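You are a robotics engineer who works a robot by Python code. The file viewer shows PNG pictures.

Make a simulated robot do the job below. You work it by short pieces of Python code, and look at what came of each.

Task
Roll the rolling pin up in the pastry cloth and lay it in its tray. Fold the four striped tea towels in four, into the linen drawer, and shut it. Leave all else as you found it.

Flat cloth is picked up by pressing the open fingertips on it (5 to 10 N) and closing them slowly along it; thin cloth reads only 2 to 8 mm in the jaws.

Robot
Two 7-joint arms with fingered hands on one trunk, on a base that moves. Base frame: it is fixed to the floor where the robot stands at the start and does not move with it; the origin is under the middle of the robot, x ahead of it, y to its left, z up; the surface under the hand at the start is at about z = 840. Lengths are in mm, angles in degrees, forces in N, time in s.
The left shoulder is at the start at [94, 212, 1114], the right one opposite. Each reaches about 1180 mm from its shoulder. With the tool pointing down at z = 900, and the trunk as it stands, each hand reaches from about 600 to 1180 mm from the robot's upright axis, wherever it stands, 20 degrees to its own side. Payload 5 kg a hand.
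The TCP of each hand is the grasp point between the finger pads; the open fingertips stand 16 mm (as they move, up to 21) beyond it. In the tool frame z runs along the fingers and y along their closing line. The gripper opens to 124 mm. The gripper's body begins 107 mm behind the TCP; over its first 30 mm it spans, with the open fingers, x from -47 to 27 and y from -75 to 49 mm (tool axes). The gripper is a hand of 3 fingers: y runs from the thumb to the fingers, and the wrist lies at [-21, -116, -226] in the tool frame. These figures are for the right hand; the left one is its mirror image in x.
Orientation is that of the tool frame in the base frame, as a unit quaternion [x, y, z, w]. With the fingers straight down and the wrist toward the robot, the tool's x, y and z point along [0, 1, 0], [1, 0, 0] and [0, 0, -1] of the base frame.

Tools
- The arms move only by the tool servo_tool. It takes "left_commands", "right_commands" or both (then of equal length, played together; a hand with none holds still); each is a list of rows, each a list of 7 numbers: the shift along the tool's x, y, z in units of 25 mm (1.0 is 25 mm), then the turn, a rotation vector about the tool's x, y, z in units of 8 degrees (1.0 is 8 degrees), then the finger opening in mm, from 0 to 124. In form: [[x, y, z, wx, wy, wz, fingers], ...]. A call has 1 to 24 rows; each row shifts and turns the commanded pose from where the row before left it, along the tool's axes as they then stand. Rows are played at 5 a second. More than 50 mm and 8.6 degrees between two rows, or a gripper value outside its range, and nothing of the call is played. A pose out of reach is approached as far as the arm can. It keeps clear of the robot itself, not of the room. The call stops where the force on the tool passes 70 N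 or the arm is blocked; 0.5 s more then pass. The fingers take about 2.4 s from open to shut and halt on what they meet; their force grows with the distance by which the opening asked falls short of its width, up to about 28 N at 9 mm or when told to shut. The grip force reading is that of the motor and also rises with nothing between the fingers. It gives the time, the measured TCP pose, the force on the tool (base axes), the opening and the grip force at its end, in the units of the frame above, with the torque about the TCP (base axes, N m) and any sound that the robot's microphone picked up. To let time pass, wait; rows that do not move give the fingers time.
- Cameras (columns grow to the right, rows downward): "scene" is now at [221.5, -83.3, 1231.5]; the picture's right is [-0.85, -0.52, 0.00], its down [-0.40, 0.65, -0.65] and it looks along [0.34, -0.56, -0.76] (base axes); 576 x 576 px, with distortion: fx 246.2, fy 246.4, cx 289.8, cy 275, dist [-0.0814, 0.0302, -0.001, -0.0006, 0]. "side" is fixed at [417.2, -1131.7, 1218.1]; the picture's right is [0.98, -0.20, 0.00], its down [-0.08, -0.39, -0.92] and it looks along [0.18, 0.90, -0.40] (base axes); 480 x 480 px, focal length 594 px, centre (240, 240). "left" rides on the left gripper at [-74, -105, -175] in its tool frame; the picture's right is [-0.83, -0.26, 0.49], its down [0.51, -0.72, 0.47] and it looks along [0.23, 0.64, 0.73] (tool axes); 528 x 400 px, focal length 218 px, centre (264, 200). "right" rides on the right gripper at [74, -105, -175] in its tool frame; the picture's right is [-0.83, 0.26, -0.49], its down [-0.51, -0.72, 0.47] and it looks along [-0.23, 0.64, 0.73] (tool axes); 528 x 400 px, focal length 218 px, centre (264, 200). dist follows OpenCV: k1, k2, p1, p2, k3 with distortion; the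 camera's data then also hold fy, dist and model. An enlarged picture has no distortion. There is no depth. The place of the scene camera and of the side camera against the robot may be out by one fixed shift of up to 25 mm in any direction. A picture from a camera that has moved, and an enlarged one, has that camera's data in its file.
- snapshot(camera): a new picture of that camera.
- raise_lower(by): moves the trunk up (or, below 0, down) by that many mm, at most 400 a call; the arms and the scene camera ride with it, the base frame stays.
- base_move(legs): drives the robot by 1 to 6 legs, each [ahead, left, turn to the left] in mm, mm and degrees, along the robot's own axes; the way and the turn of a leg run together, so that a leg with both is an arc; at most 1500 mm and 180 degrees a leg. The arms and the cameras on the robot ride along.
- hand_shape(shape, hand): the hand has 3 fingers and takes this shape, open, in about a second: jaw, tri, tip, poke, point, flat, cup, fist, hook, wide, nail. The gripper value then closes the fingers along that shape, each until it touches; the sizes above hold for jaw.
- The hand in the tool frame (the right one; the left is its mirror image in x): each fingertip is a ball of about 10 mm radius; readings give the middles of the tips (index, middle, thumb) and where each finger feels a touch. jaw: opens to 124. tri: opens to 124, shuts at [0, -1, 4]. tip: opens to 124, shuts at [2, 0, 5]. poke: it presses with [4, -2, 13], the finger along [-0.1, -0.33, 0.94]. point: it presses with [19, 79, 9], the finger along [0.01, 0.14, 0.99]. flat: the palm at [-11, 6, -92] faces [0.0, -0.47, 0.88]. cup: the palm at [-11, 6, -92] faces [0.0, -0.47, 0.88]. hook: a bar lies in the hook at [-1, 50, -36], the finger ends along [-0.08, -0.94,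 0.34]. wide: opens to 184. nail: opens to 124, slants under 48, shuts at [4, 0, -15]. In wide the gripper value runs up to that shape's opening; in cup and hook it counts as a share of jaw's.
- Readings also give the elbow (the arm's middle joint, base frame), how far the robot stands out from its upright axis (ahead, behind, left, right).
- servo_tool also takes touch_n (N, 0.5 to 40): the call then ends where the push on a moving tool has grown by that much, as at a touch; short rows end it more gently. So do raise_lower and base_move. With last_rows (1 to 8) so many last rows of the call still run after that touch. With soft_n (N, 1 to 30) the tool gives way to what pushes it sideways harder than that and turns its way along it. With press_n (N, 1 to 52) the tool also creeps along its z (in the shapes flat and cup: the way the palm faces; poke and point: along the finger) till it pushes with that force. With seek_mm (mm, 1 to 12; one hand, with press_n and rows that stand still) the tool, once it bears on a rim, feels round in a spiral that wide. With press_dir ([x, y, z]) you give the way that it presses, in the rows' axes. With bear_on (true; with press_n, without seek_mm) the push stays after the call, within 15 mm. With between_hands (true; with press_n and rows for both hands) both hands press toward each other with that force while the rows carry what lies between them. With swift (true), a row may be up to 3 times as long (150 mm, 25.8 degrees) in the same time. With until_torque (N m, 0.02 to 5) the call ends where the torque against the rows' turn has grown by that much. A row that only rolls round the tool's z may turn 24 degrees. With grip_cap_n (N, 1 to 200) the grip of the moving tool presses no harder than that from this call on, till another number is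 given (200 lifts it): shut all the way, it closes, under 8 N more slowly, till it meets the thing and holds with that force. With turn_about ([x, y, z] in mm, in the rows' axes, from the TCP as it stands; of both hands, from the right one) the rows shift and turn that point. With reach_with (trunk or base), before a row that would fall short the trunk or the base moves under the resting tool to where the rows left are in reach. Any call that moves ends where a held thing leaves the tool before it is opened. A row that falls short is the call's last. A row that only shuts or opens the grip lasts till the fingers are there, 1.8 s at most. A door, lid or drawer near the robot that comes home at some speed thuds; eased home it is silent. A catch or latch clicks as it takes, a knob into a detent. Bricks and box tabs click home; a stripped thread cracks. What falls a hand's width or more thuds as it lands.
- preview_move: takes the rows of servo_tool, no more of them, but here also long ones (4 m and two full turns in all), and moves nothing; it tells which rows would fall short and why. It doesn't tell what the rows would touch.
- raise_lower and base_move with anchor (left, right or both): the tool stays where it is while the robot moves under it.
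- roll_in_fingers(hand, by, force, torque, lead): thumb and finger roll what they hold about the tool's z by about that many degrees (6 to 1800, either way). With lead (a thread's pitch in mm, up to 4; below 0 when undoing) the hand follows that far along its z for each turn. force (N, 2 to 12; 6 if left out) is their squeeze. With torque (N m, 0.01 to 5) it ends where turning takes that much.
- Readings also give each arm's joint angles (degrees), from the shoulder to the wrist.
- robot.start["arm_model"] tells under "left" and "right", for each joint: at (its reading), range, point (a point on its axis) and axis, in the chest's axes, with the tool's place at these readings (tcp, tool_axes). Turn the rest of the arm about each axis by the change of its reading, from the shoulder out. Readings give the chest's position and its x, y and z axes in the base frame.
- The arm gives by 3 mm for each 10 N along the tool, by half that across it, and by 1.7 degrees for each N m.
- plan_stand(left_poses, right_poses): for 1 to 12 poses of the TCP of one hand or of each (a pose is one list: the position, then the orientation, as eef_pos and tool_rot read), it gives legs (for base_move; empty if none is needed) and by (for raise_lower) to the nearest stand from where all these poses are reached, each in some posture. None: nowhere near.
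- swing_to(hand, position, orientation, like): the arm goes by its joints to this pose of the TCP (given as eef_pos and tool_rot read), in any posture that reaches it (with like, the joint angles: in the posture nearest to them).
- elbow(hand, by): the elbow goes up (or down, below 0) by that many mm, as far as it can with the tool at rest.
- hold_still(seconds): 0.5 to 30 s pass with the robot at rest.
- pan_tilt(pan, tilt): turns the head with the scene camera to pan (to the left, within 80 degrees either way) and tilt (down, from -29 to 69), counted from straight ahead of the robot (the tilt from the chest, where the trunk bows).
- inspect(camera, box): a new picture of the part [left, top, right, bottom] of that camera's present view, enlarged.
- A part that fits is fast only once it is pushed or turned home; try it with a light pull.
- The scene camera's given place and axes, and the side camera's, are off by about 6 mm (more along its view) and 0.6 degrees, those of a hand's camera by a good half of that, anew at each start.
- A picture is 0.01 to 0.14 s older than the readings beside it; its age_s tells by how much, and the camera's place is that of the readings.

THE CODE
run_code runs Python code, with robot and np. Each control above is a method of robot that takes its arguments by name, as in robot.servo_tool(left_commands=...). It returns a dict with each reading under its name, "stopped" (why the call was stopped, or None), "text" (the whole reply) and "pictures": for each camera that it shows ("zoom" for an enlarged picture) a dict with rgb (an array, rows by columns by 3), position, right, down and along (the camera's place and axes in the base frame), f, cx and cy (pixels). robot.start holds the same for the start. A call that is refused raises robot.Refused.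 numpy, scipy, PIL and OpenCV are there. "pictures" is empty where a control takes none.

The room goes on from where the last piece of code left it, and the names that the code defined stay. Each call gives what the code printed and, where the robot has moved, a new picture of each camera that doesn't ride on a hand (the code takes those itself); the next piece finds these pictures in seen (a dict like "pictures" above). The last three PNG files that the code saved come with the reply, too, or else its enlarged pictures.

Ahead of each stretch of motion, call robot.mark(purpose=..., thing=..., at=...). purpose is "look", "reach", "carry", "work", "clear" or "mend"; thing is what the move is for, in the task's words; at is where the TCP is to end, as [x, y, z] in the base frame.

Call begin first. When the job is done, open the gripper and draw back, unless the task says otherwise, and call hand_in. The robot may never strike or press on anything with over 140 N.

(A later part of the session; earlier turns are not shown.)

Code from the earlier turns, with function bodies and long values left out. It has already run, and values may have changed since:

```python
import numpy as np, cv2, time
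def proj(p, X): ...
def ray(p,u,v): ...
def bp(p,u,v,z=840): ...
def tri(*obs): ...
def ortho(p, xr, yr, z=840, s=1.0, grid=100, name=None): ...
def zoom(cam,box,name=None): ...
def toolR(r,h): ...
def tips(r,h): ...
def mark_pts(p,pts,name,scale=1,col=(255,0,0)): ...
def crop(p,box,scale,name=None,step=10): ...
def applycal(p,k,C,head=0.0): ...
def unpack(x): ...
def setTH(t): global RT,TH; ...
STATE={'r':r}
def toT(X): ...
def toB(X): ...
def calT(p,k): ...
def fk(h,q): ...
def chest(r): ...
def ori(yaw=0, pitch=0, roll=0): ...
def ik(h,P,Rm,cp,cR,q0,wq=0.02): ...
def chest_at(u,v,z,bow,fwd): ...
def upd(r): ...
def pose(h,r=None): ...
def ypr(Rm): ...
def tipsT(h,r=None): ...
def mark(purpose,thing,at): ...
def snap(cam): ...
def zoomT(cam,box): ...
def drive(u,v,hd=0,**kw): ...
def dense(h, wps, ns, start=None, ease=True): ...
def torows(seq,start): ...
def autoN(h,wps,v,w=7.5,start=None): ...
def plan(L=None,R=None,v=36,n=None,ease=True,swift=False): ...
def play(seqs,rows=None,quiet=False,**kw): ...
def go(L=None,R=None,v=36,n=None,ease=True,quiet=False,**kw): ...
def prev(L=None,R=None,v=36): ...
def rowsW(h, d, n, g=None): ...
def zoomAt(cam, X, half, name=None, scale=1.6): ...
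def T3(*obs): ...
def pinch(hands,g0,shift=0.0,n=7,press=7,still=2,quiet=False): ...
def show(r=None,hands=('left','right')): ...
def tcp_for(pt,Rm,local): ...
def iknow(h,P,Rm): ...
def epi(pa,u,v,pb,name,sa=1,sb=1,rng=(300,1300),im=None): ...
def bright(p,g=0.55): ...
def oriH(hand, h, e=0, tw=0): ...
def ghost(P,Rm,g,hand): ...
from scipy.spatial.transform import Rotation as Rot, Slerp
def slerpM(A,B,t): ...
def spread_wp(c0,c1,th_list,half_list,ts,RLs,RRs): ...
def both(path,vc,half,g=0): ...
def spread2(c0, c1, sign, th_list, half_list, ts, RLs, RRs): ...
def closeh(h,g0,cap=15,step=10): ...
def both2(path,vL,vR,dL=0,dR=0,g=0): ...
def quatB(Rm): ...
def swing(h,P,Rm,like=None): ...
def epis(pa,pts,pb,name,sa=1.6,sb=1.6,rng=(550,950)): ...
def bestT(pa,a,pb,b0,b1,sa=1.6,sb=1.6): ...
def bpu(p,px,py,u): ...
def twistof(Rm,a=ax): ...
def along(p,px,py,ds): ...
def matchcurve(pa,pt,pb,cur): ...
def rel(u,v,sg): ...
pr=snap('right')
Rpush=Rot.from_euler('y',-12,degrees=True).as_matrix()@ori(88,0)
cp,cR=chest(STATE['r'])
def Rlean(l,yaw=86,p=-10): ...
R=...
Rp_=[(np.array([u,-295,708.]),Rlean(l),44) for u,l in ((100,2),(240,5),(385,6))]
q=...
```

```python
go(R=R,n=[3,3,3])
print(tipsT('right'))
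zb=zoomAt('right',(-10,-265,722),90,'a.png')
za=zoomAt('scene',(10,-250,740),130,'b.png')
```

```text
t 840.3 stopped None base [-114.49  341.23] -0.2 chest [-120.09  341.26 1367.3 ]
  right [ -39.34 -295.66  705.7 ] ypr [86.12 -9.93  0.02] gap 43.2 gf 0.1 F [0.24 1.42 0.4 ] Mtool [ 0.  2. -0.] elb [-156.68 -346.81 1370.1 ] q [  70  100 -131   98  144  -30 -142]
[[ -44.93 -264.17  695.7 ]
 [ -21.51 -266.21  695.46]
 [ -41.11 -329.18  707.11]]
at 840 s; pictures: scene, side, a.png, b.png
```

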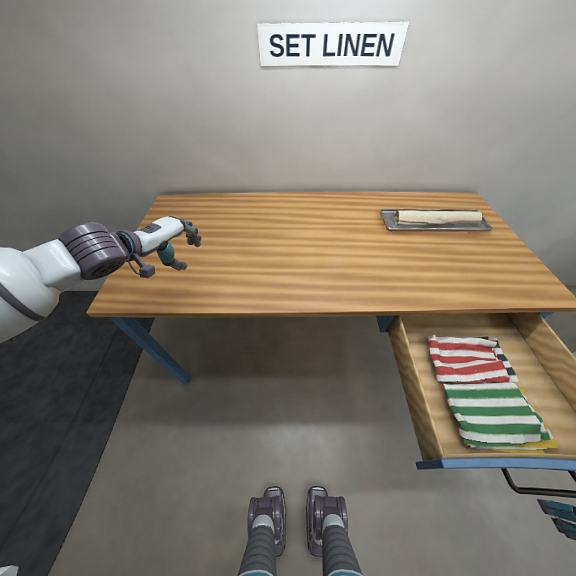

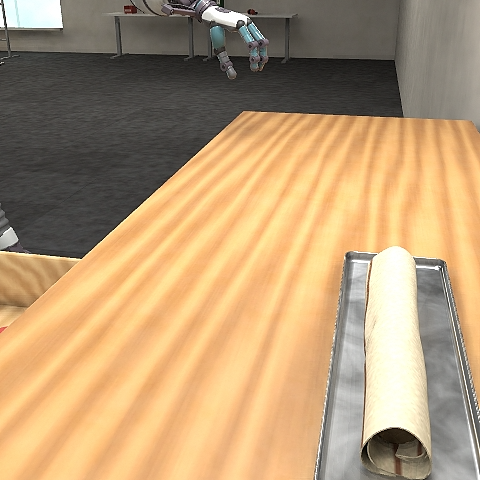

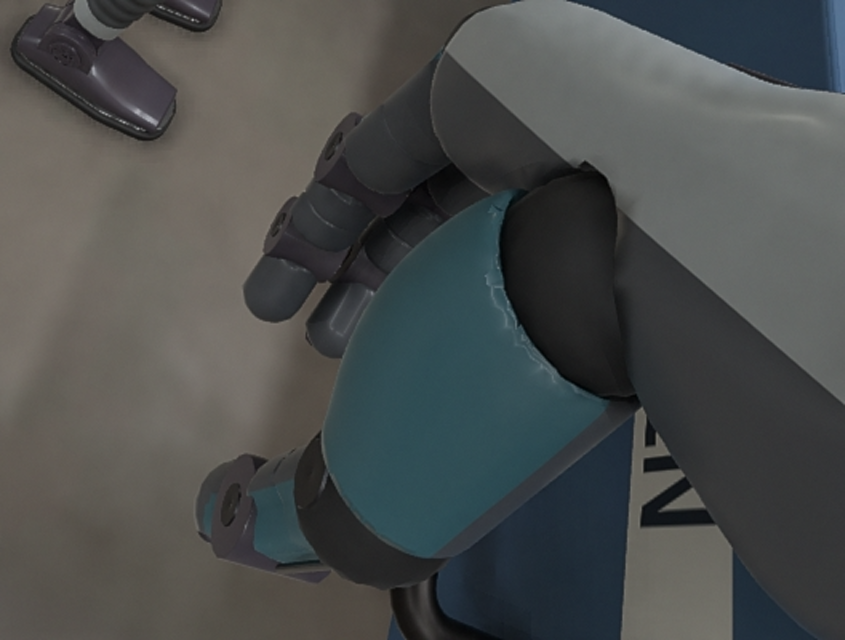

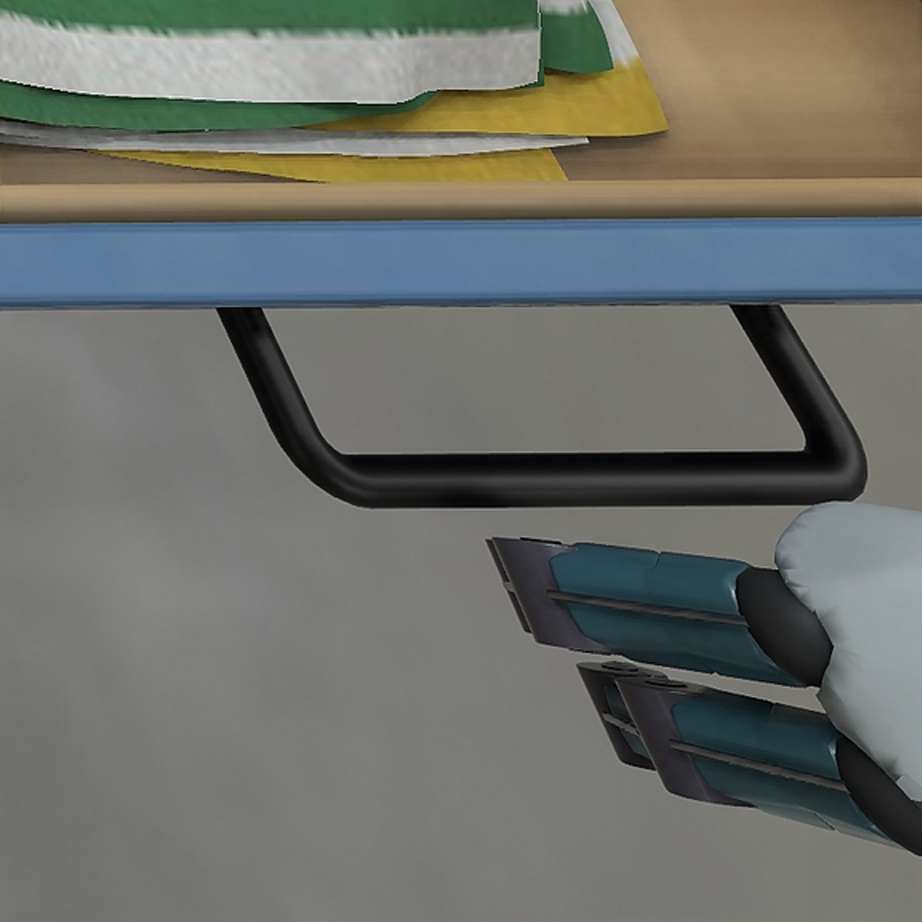

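```python
mark('work','linen drawer (push it shut)',(373,-295,708))
Rp_=[(np.array([u,-295,708.]),Rlean(l),44) for u,l in ((-22,0),(20,1),(150,3),(280,5),(330,6))]
go(R=Rp_,n=[3,3,6,6,5])
za=zoomAt('scene',(400,-260,750),220,'a.png')
print(STATE['r']['text'][-600:])
```

```text
t 845.4 stopped None base [-114.49  341.23] -0.2 chest [-121.84  341.03 1367.2 ]
  right [ 328.95 -294.57  708.2 ] ypr [85.34 -9.78 -5.83] gap 43.2 gf 0.2 F [-2.33  0.06 -1.4 ] Mtool [  6.  -4. -17.] elb [  33.09 -326.57 1282.9 ] q [  75   75 -114   75  140  -42 -122]
    right_touch [None, [-25.8, 53.8, -20.4], None]
 0.2
right_shape: jaw
right_fingertips: [[7.7, 32.3, 4.5], [-15.8, 32.0, 4.9], [-0.5, -33.3, 4.4]]
right_touch: [-, [-25.8, 53.8, -20.4], -]
right_joint angles: [74.7, 75.1, -113.9, 75.0, 139.6, -42.5, -122.0]
right_elbow: [-102.6, -311.8, 1282.9]
right joints allow a turn about the tool's z of: [90.0, -130.0]
trunk travel left (down, up): [-546.0, 17.0]
robot x, y, heading: [34.2, 358.3, -24.2]
stands out: [718.0, 260.0, 749.0, 811.0]
chest position: [27.4, 361.1, 1367.2]
chest axes: [[0.8969, -0.4006, -0.1874], [0.4078, 0.9131, 0.0001], [0.1711, -0.0765, 0.9823]]
head pan, tilt: [-0.1, 49.9]
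at 845 s; pictures: scene, side, a.png
```

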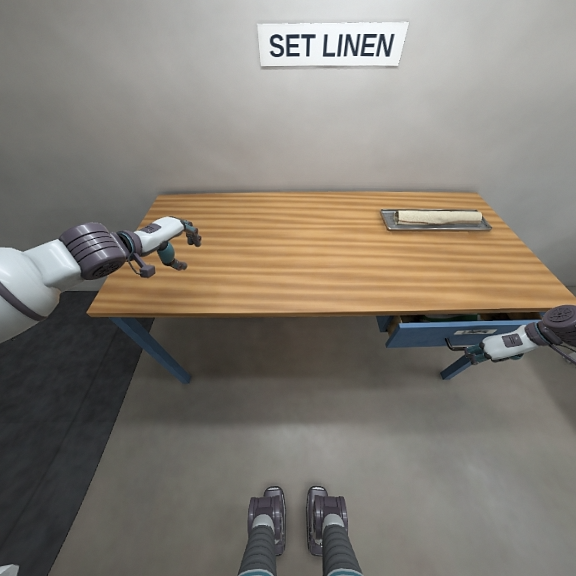

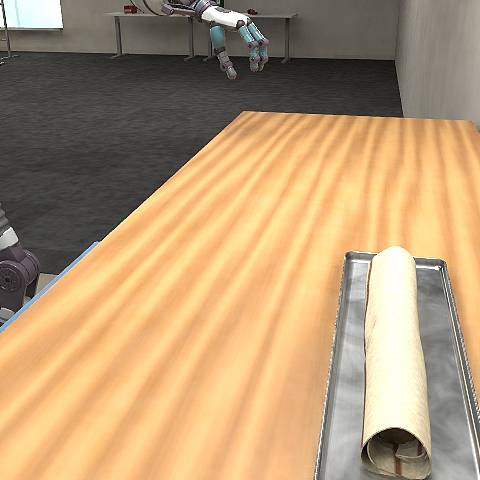

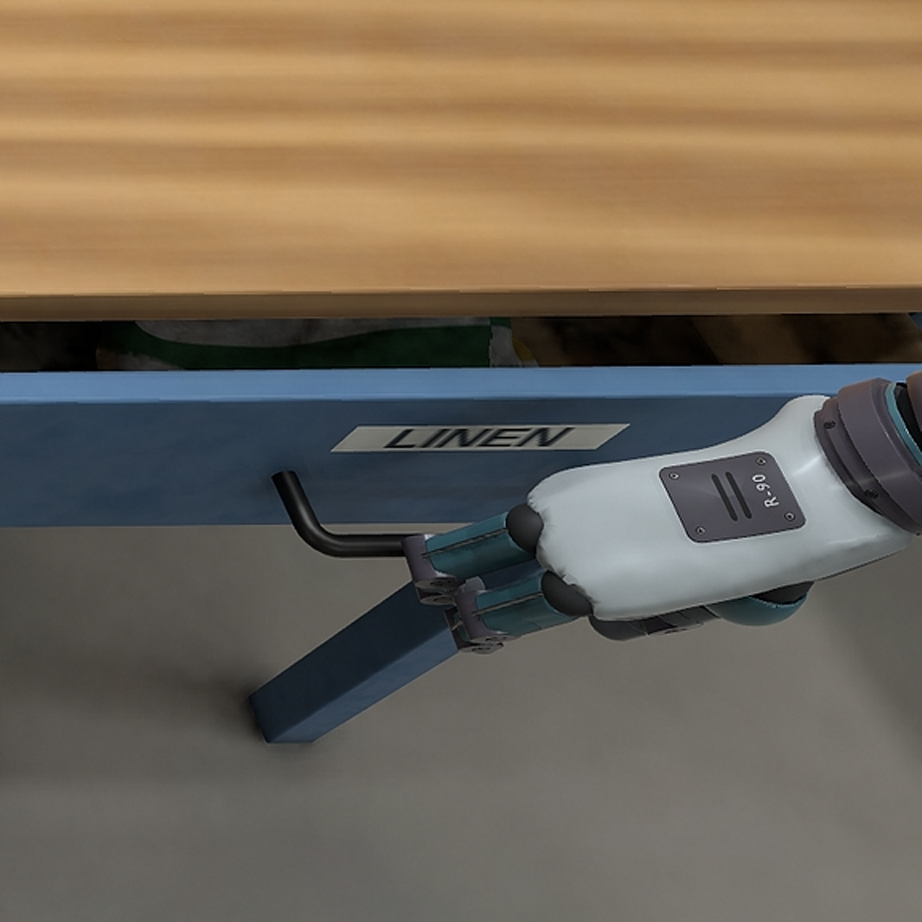

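```python
go(R=[(np.array([392,-295,708.]),Rlean(6),44)],n=[16],ease=False,touch_n=9)
print([l for l in STATE['r']['text'].split('\n') if 'sound' in l or 'hear' in l or 'stop' in l])
za=zoomAt('scene',(440,-260,750),300,'a.png')
zb=zoomAt('side',(446,-100,810),120,'b.png')
```

```text
t 848.9 stopped stopped in row 15 (right hand): the force on the tool changed by as much as was asked; the commanded pose now lies on the row's line, as far along as the tool got base [-114.49  341.23] -0.2 chest [-121.71  340.98 1367.9 ]
  right [ 375.88 -296.22  707.8 ] ypr [86.15 -9.54 -6.4 ] gap 42.8 gf 0.0 F [-5.98  1.39  0.8 ] Mtool [ -7. -15. -30.] elb [  65.72 -307.67 1266.7 ] q [  75   70 -113   68  142  -46 -123]
    right_touch [None, [-25.6, 54.1, -20.0], None]
    heard thud
['heard: thud', "stopped in row 15 (right hand): the force on the tool changed by as much as was asked; the commanded pose now lies on the row's line, as far along as the tool got"]
at 849 s; pictures: scene, side, a.png, b.png
```

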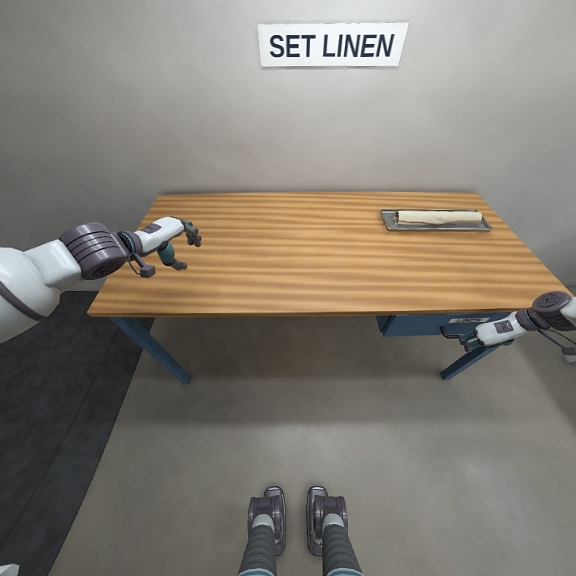

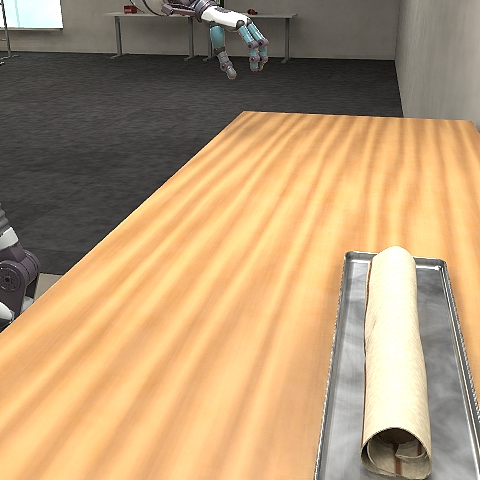

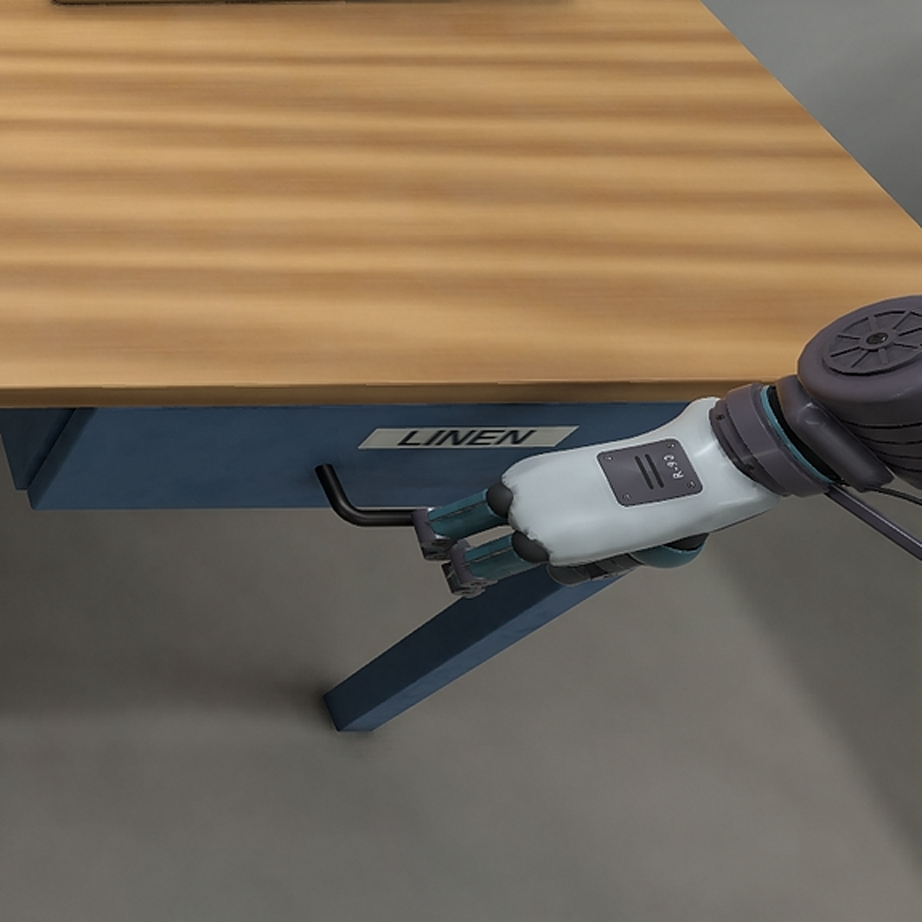

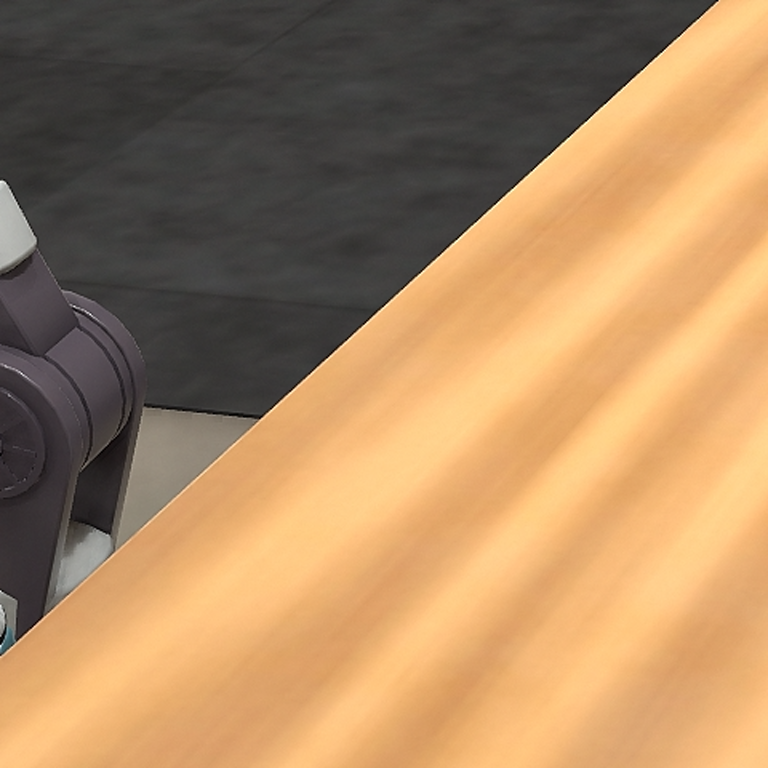

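```python
mark('clear','linen drawer',(250,-260,900))
RL=pose('left')[1]
R=[(np.array([335,-295,712.]),Rlean(5),60),(np.array([270,-280,790.]),Rlean(2,80,-6),90),(np.array([250,-260,900.]),Rlean(0,72,-2),110)]
PL=pose('left')[0]
L=[(PL,RL,64),(PL,RL,90),(PL,RL,110)]
prev(R=R)
go(L=L,R=R,n=[3,3,4])
za=zoomAt('scene',(440,-260,750),300,'a.png')
zb=zoomAt('scene',(900,-280,860),280,'b.png')
zc=zoomAt('side',(900,-280,860),260,'c.png')
print([l for l in STATE['r']['text'].split('\n') if 'hear' in l])
```

```text
every row is in reach
t 851.5 stopped None base [-114.49  341.23] -0.2 chest [-120.51  340.74 1368.9 ]
  left [ 529.76  640.55 1020.3 ] ypr [-19.9   20.16   0.31] gap 108.3 gf 0.0 F [-0.18 -0.08  0.8 ] Mtool [ 3. -2.  2.] elb [  17.53 1000.86 1239.8 ] q [ 47  72 -51 120  36 -36  43]
  right [ 254.24 -256.57  900.6 ] ypr [70.57 -2.04  0.17] gap 106.7 gf 0.0 F [0.46 1.19 0.2 ] Mtool [-0.  3. -0.] elb [-139.25 -350.32 1358.1 ] q [  87   98 -108  100  128  -52  -92]
[]
at 852 s; pictures: scene, side, a.png, b.png, c.png
```

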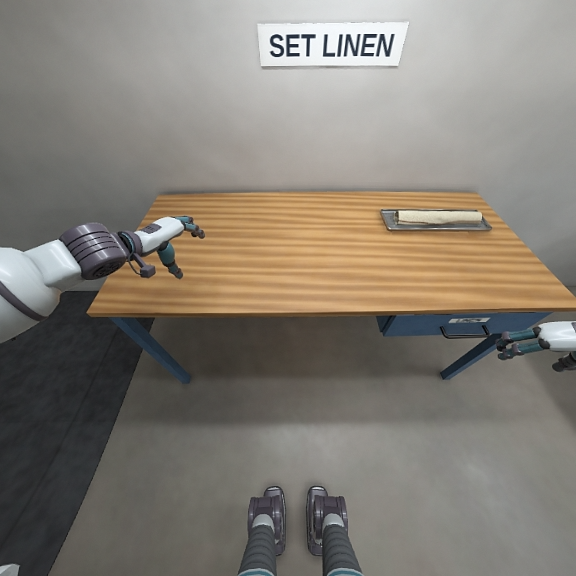

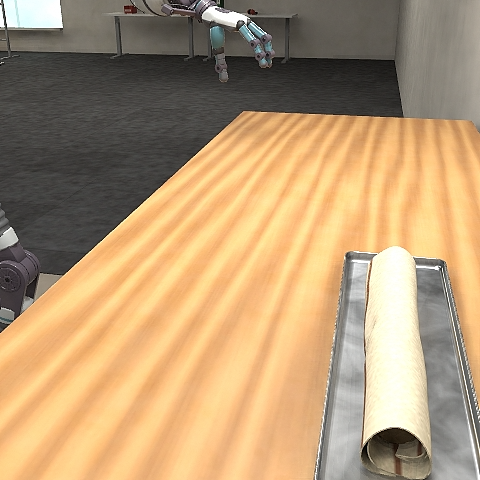

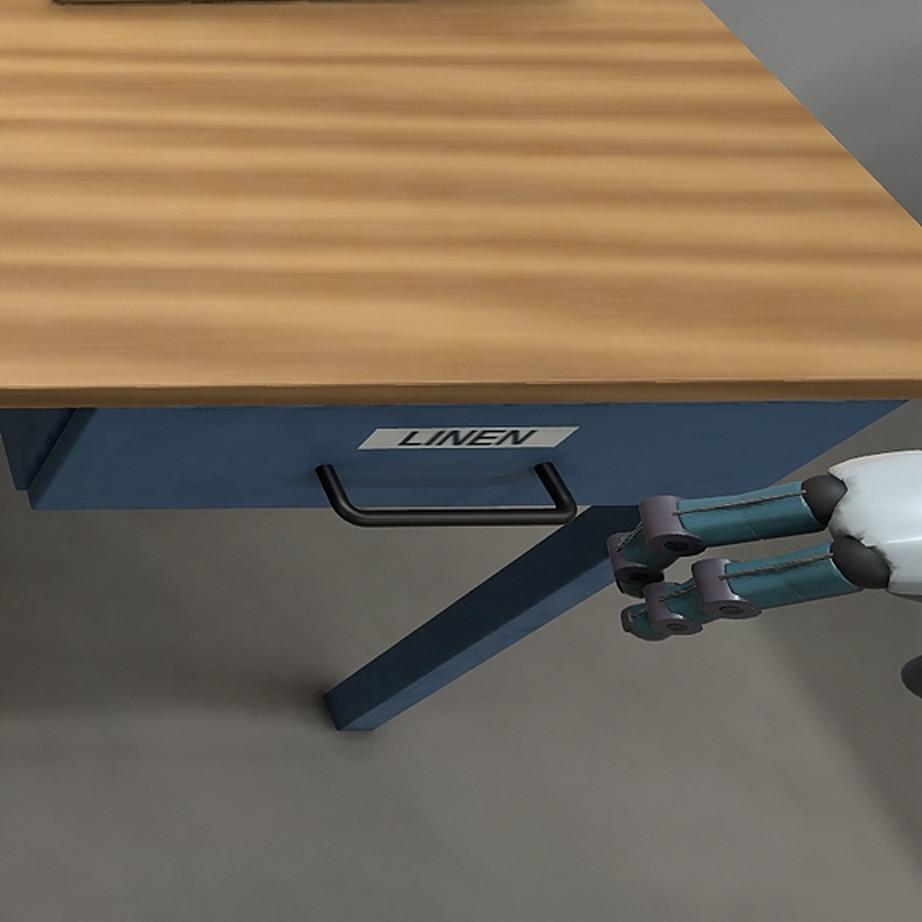

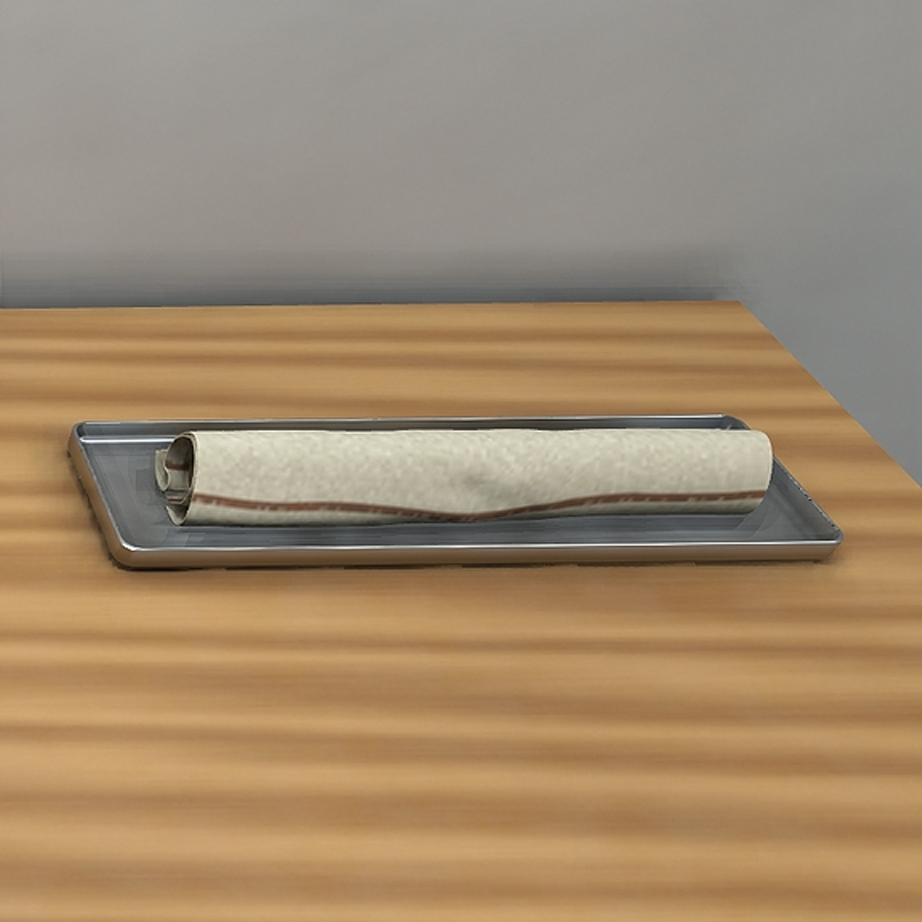

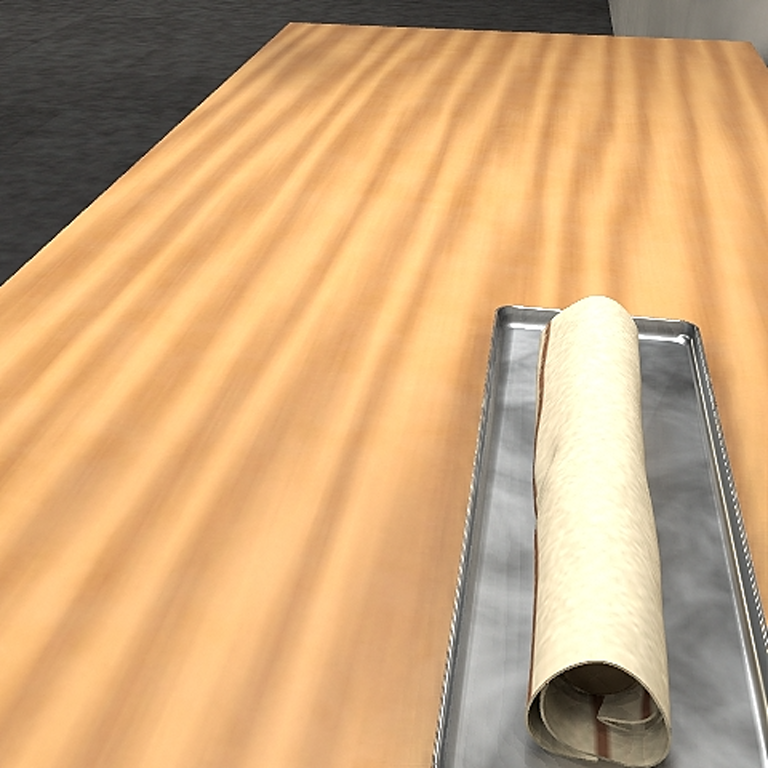

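Request:
hand_in()

```text
Handed in.
```

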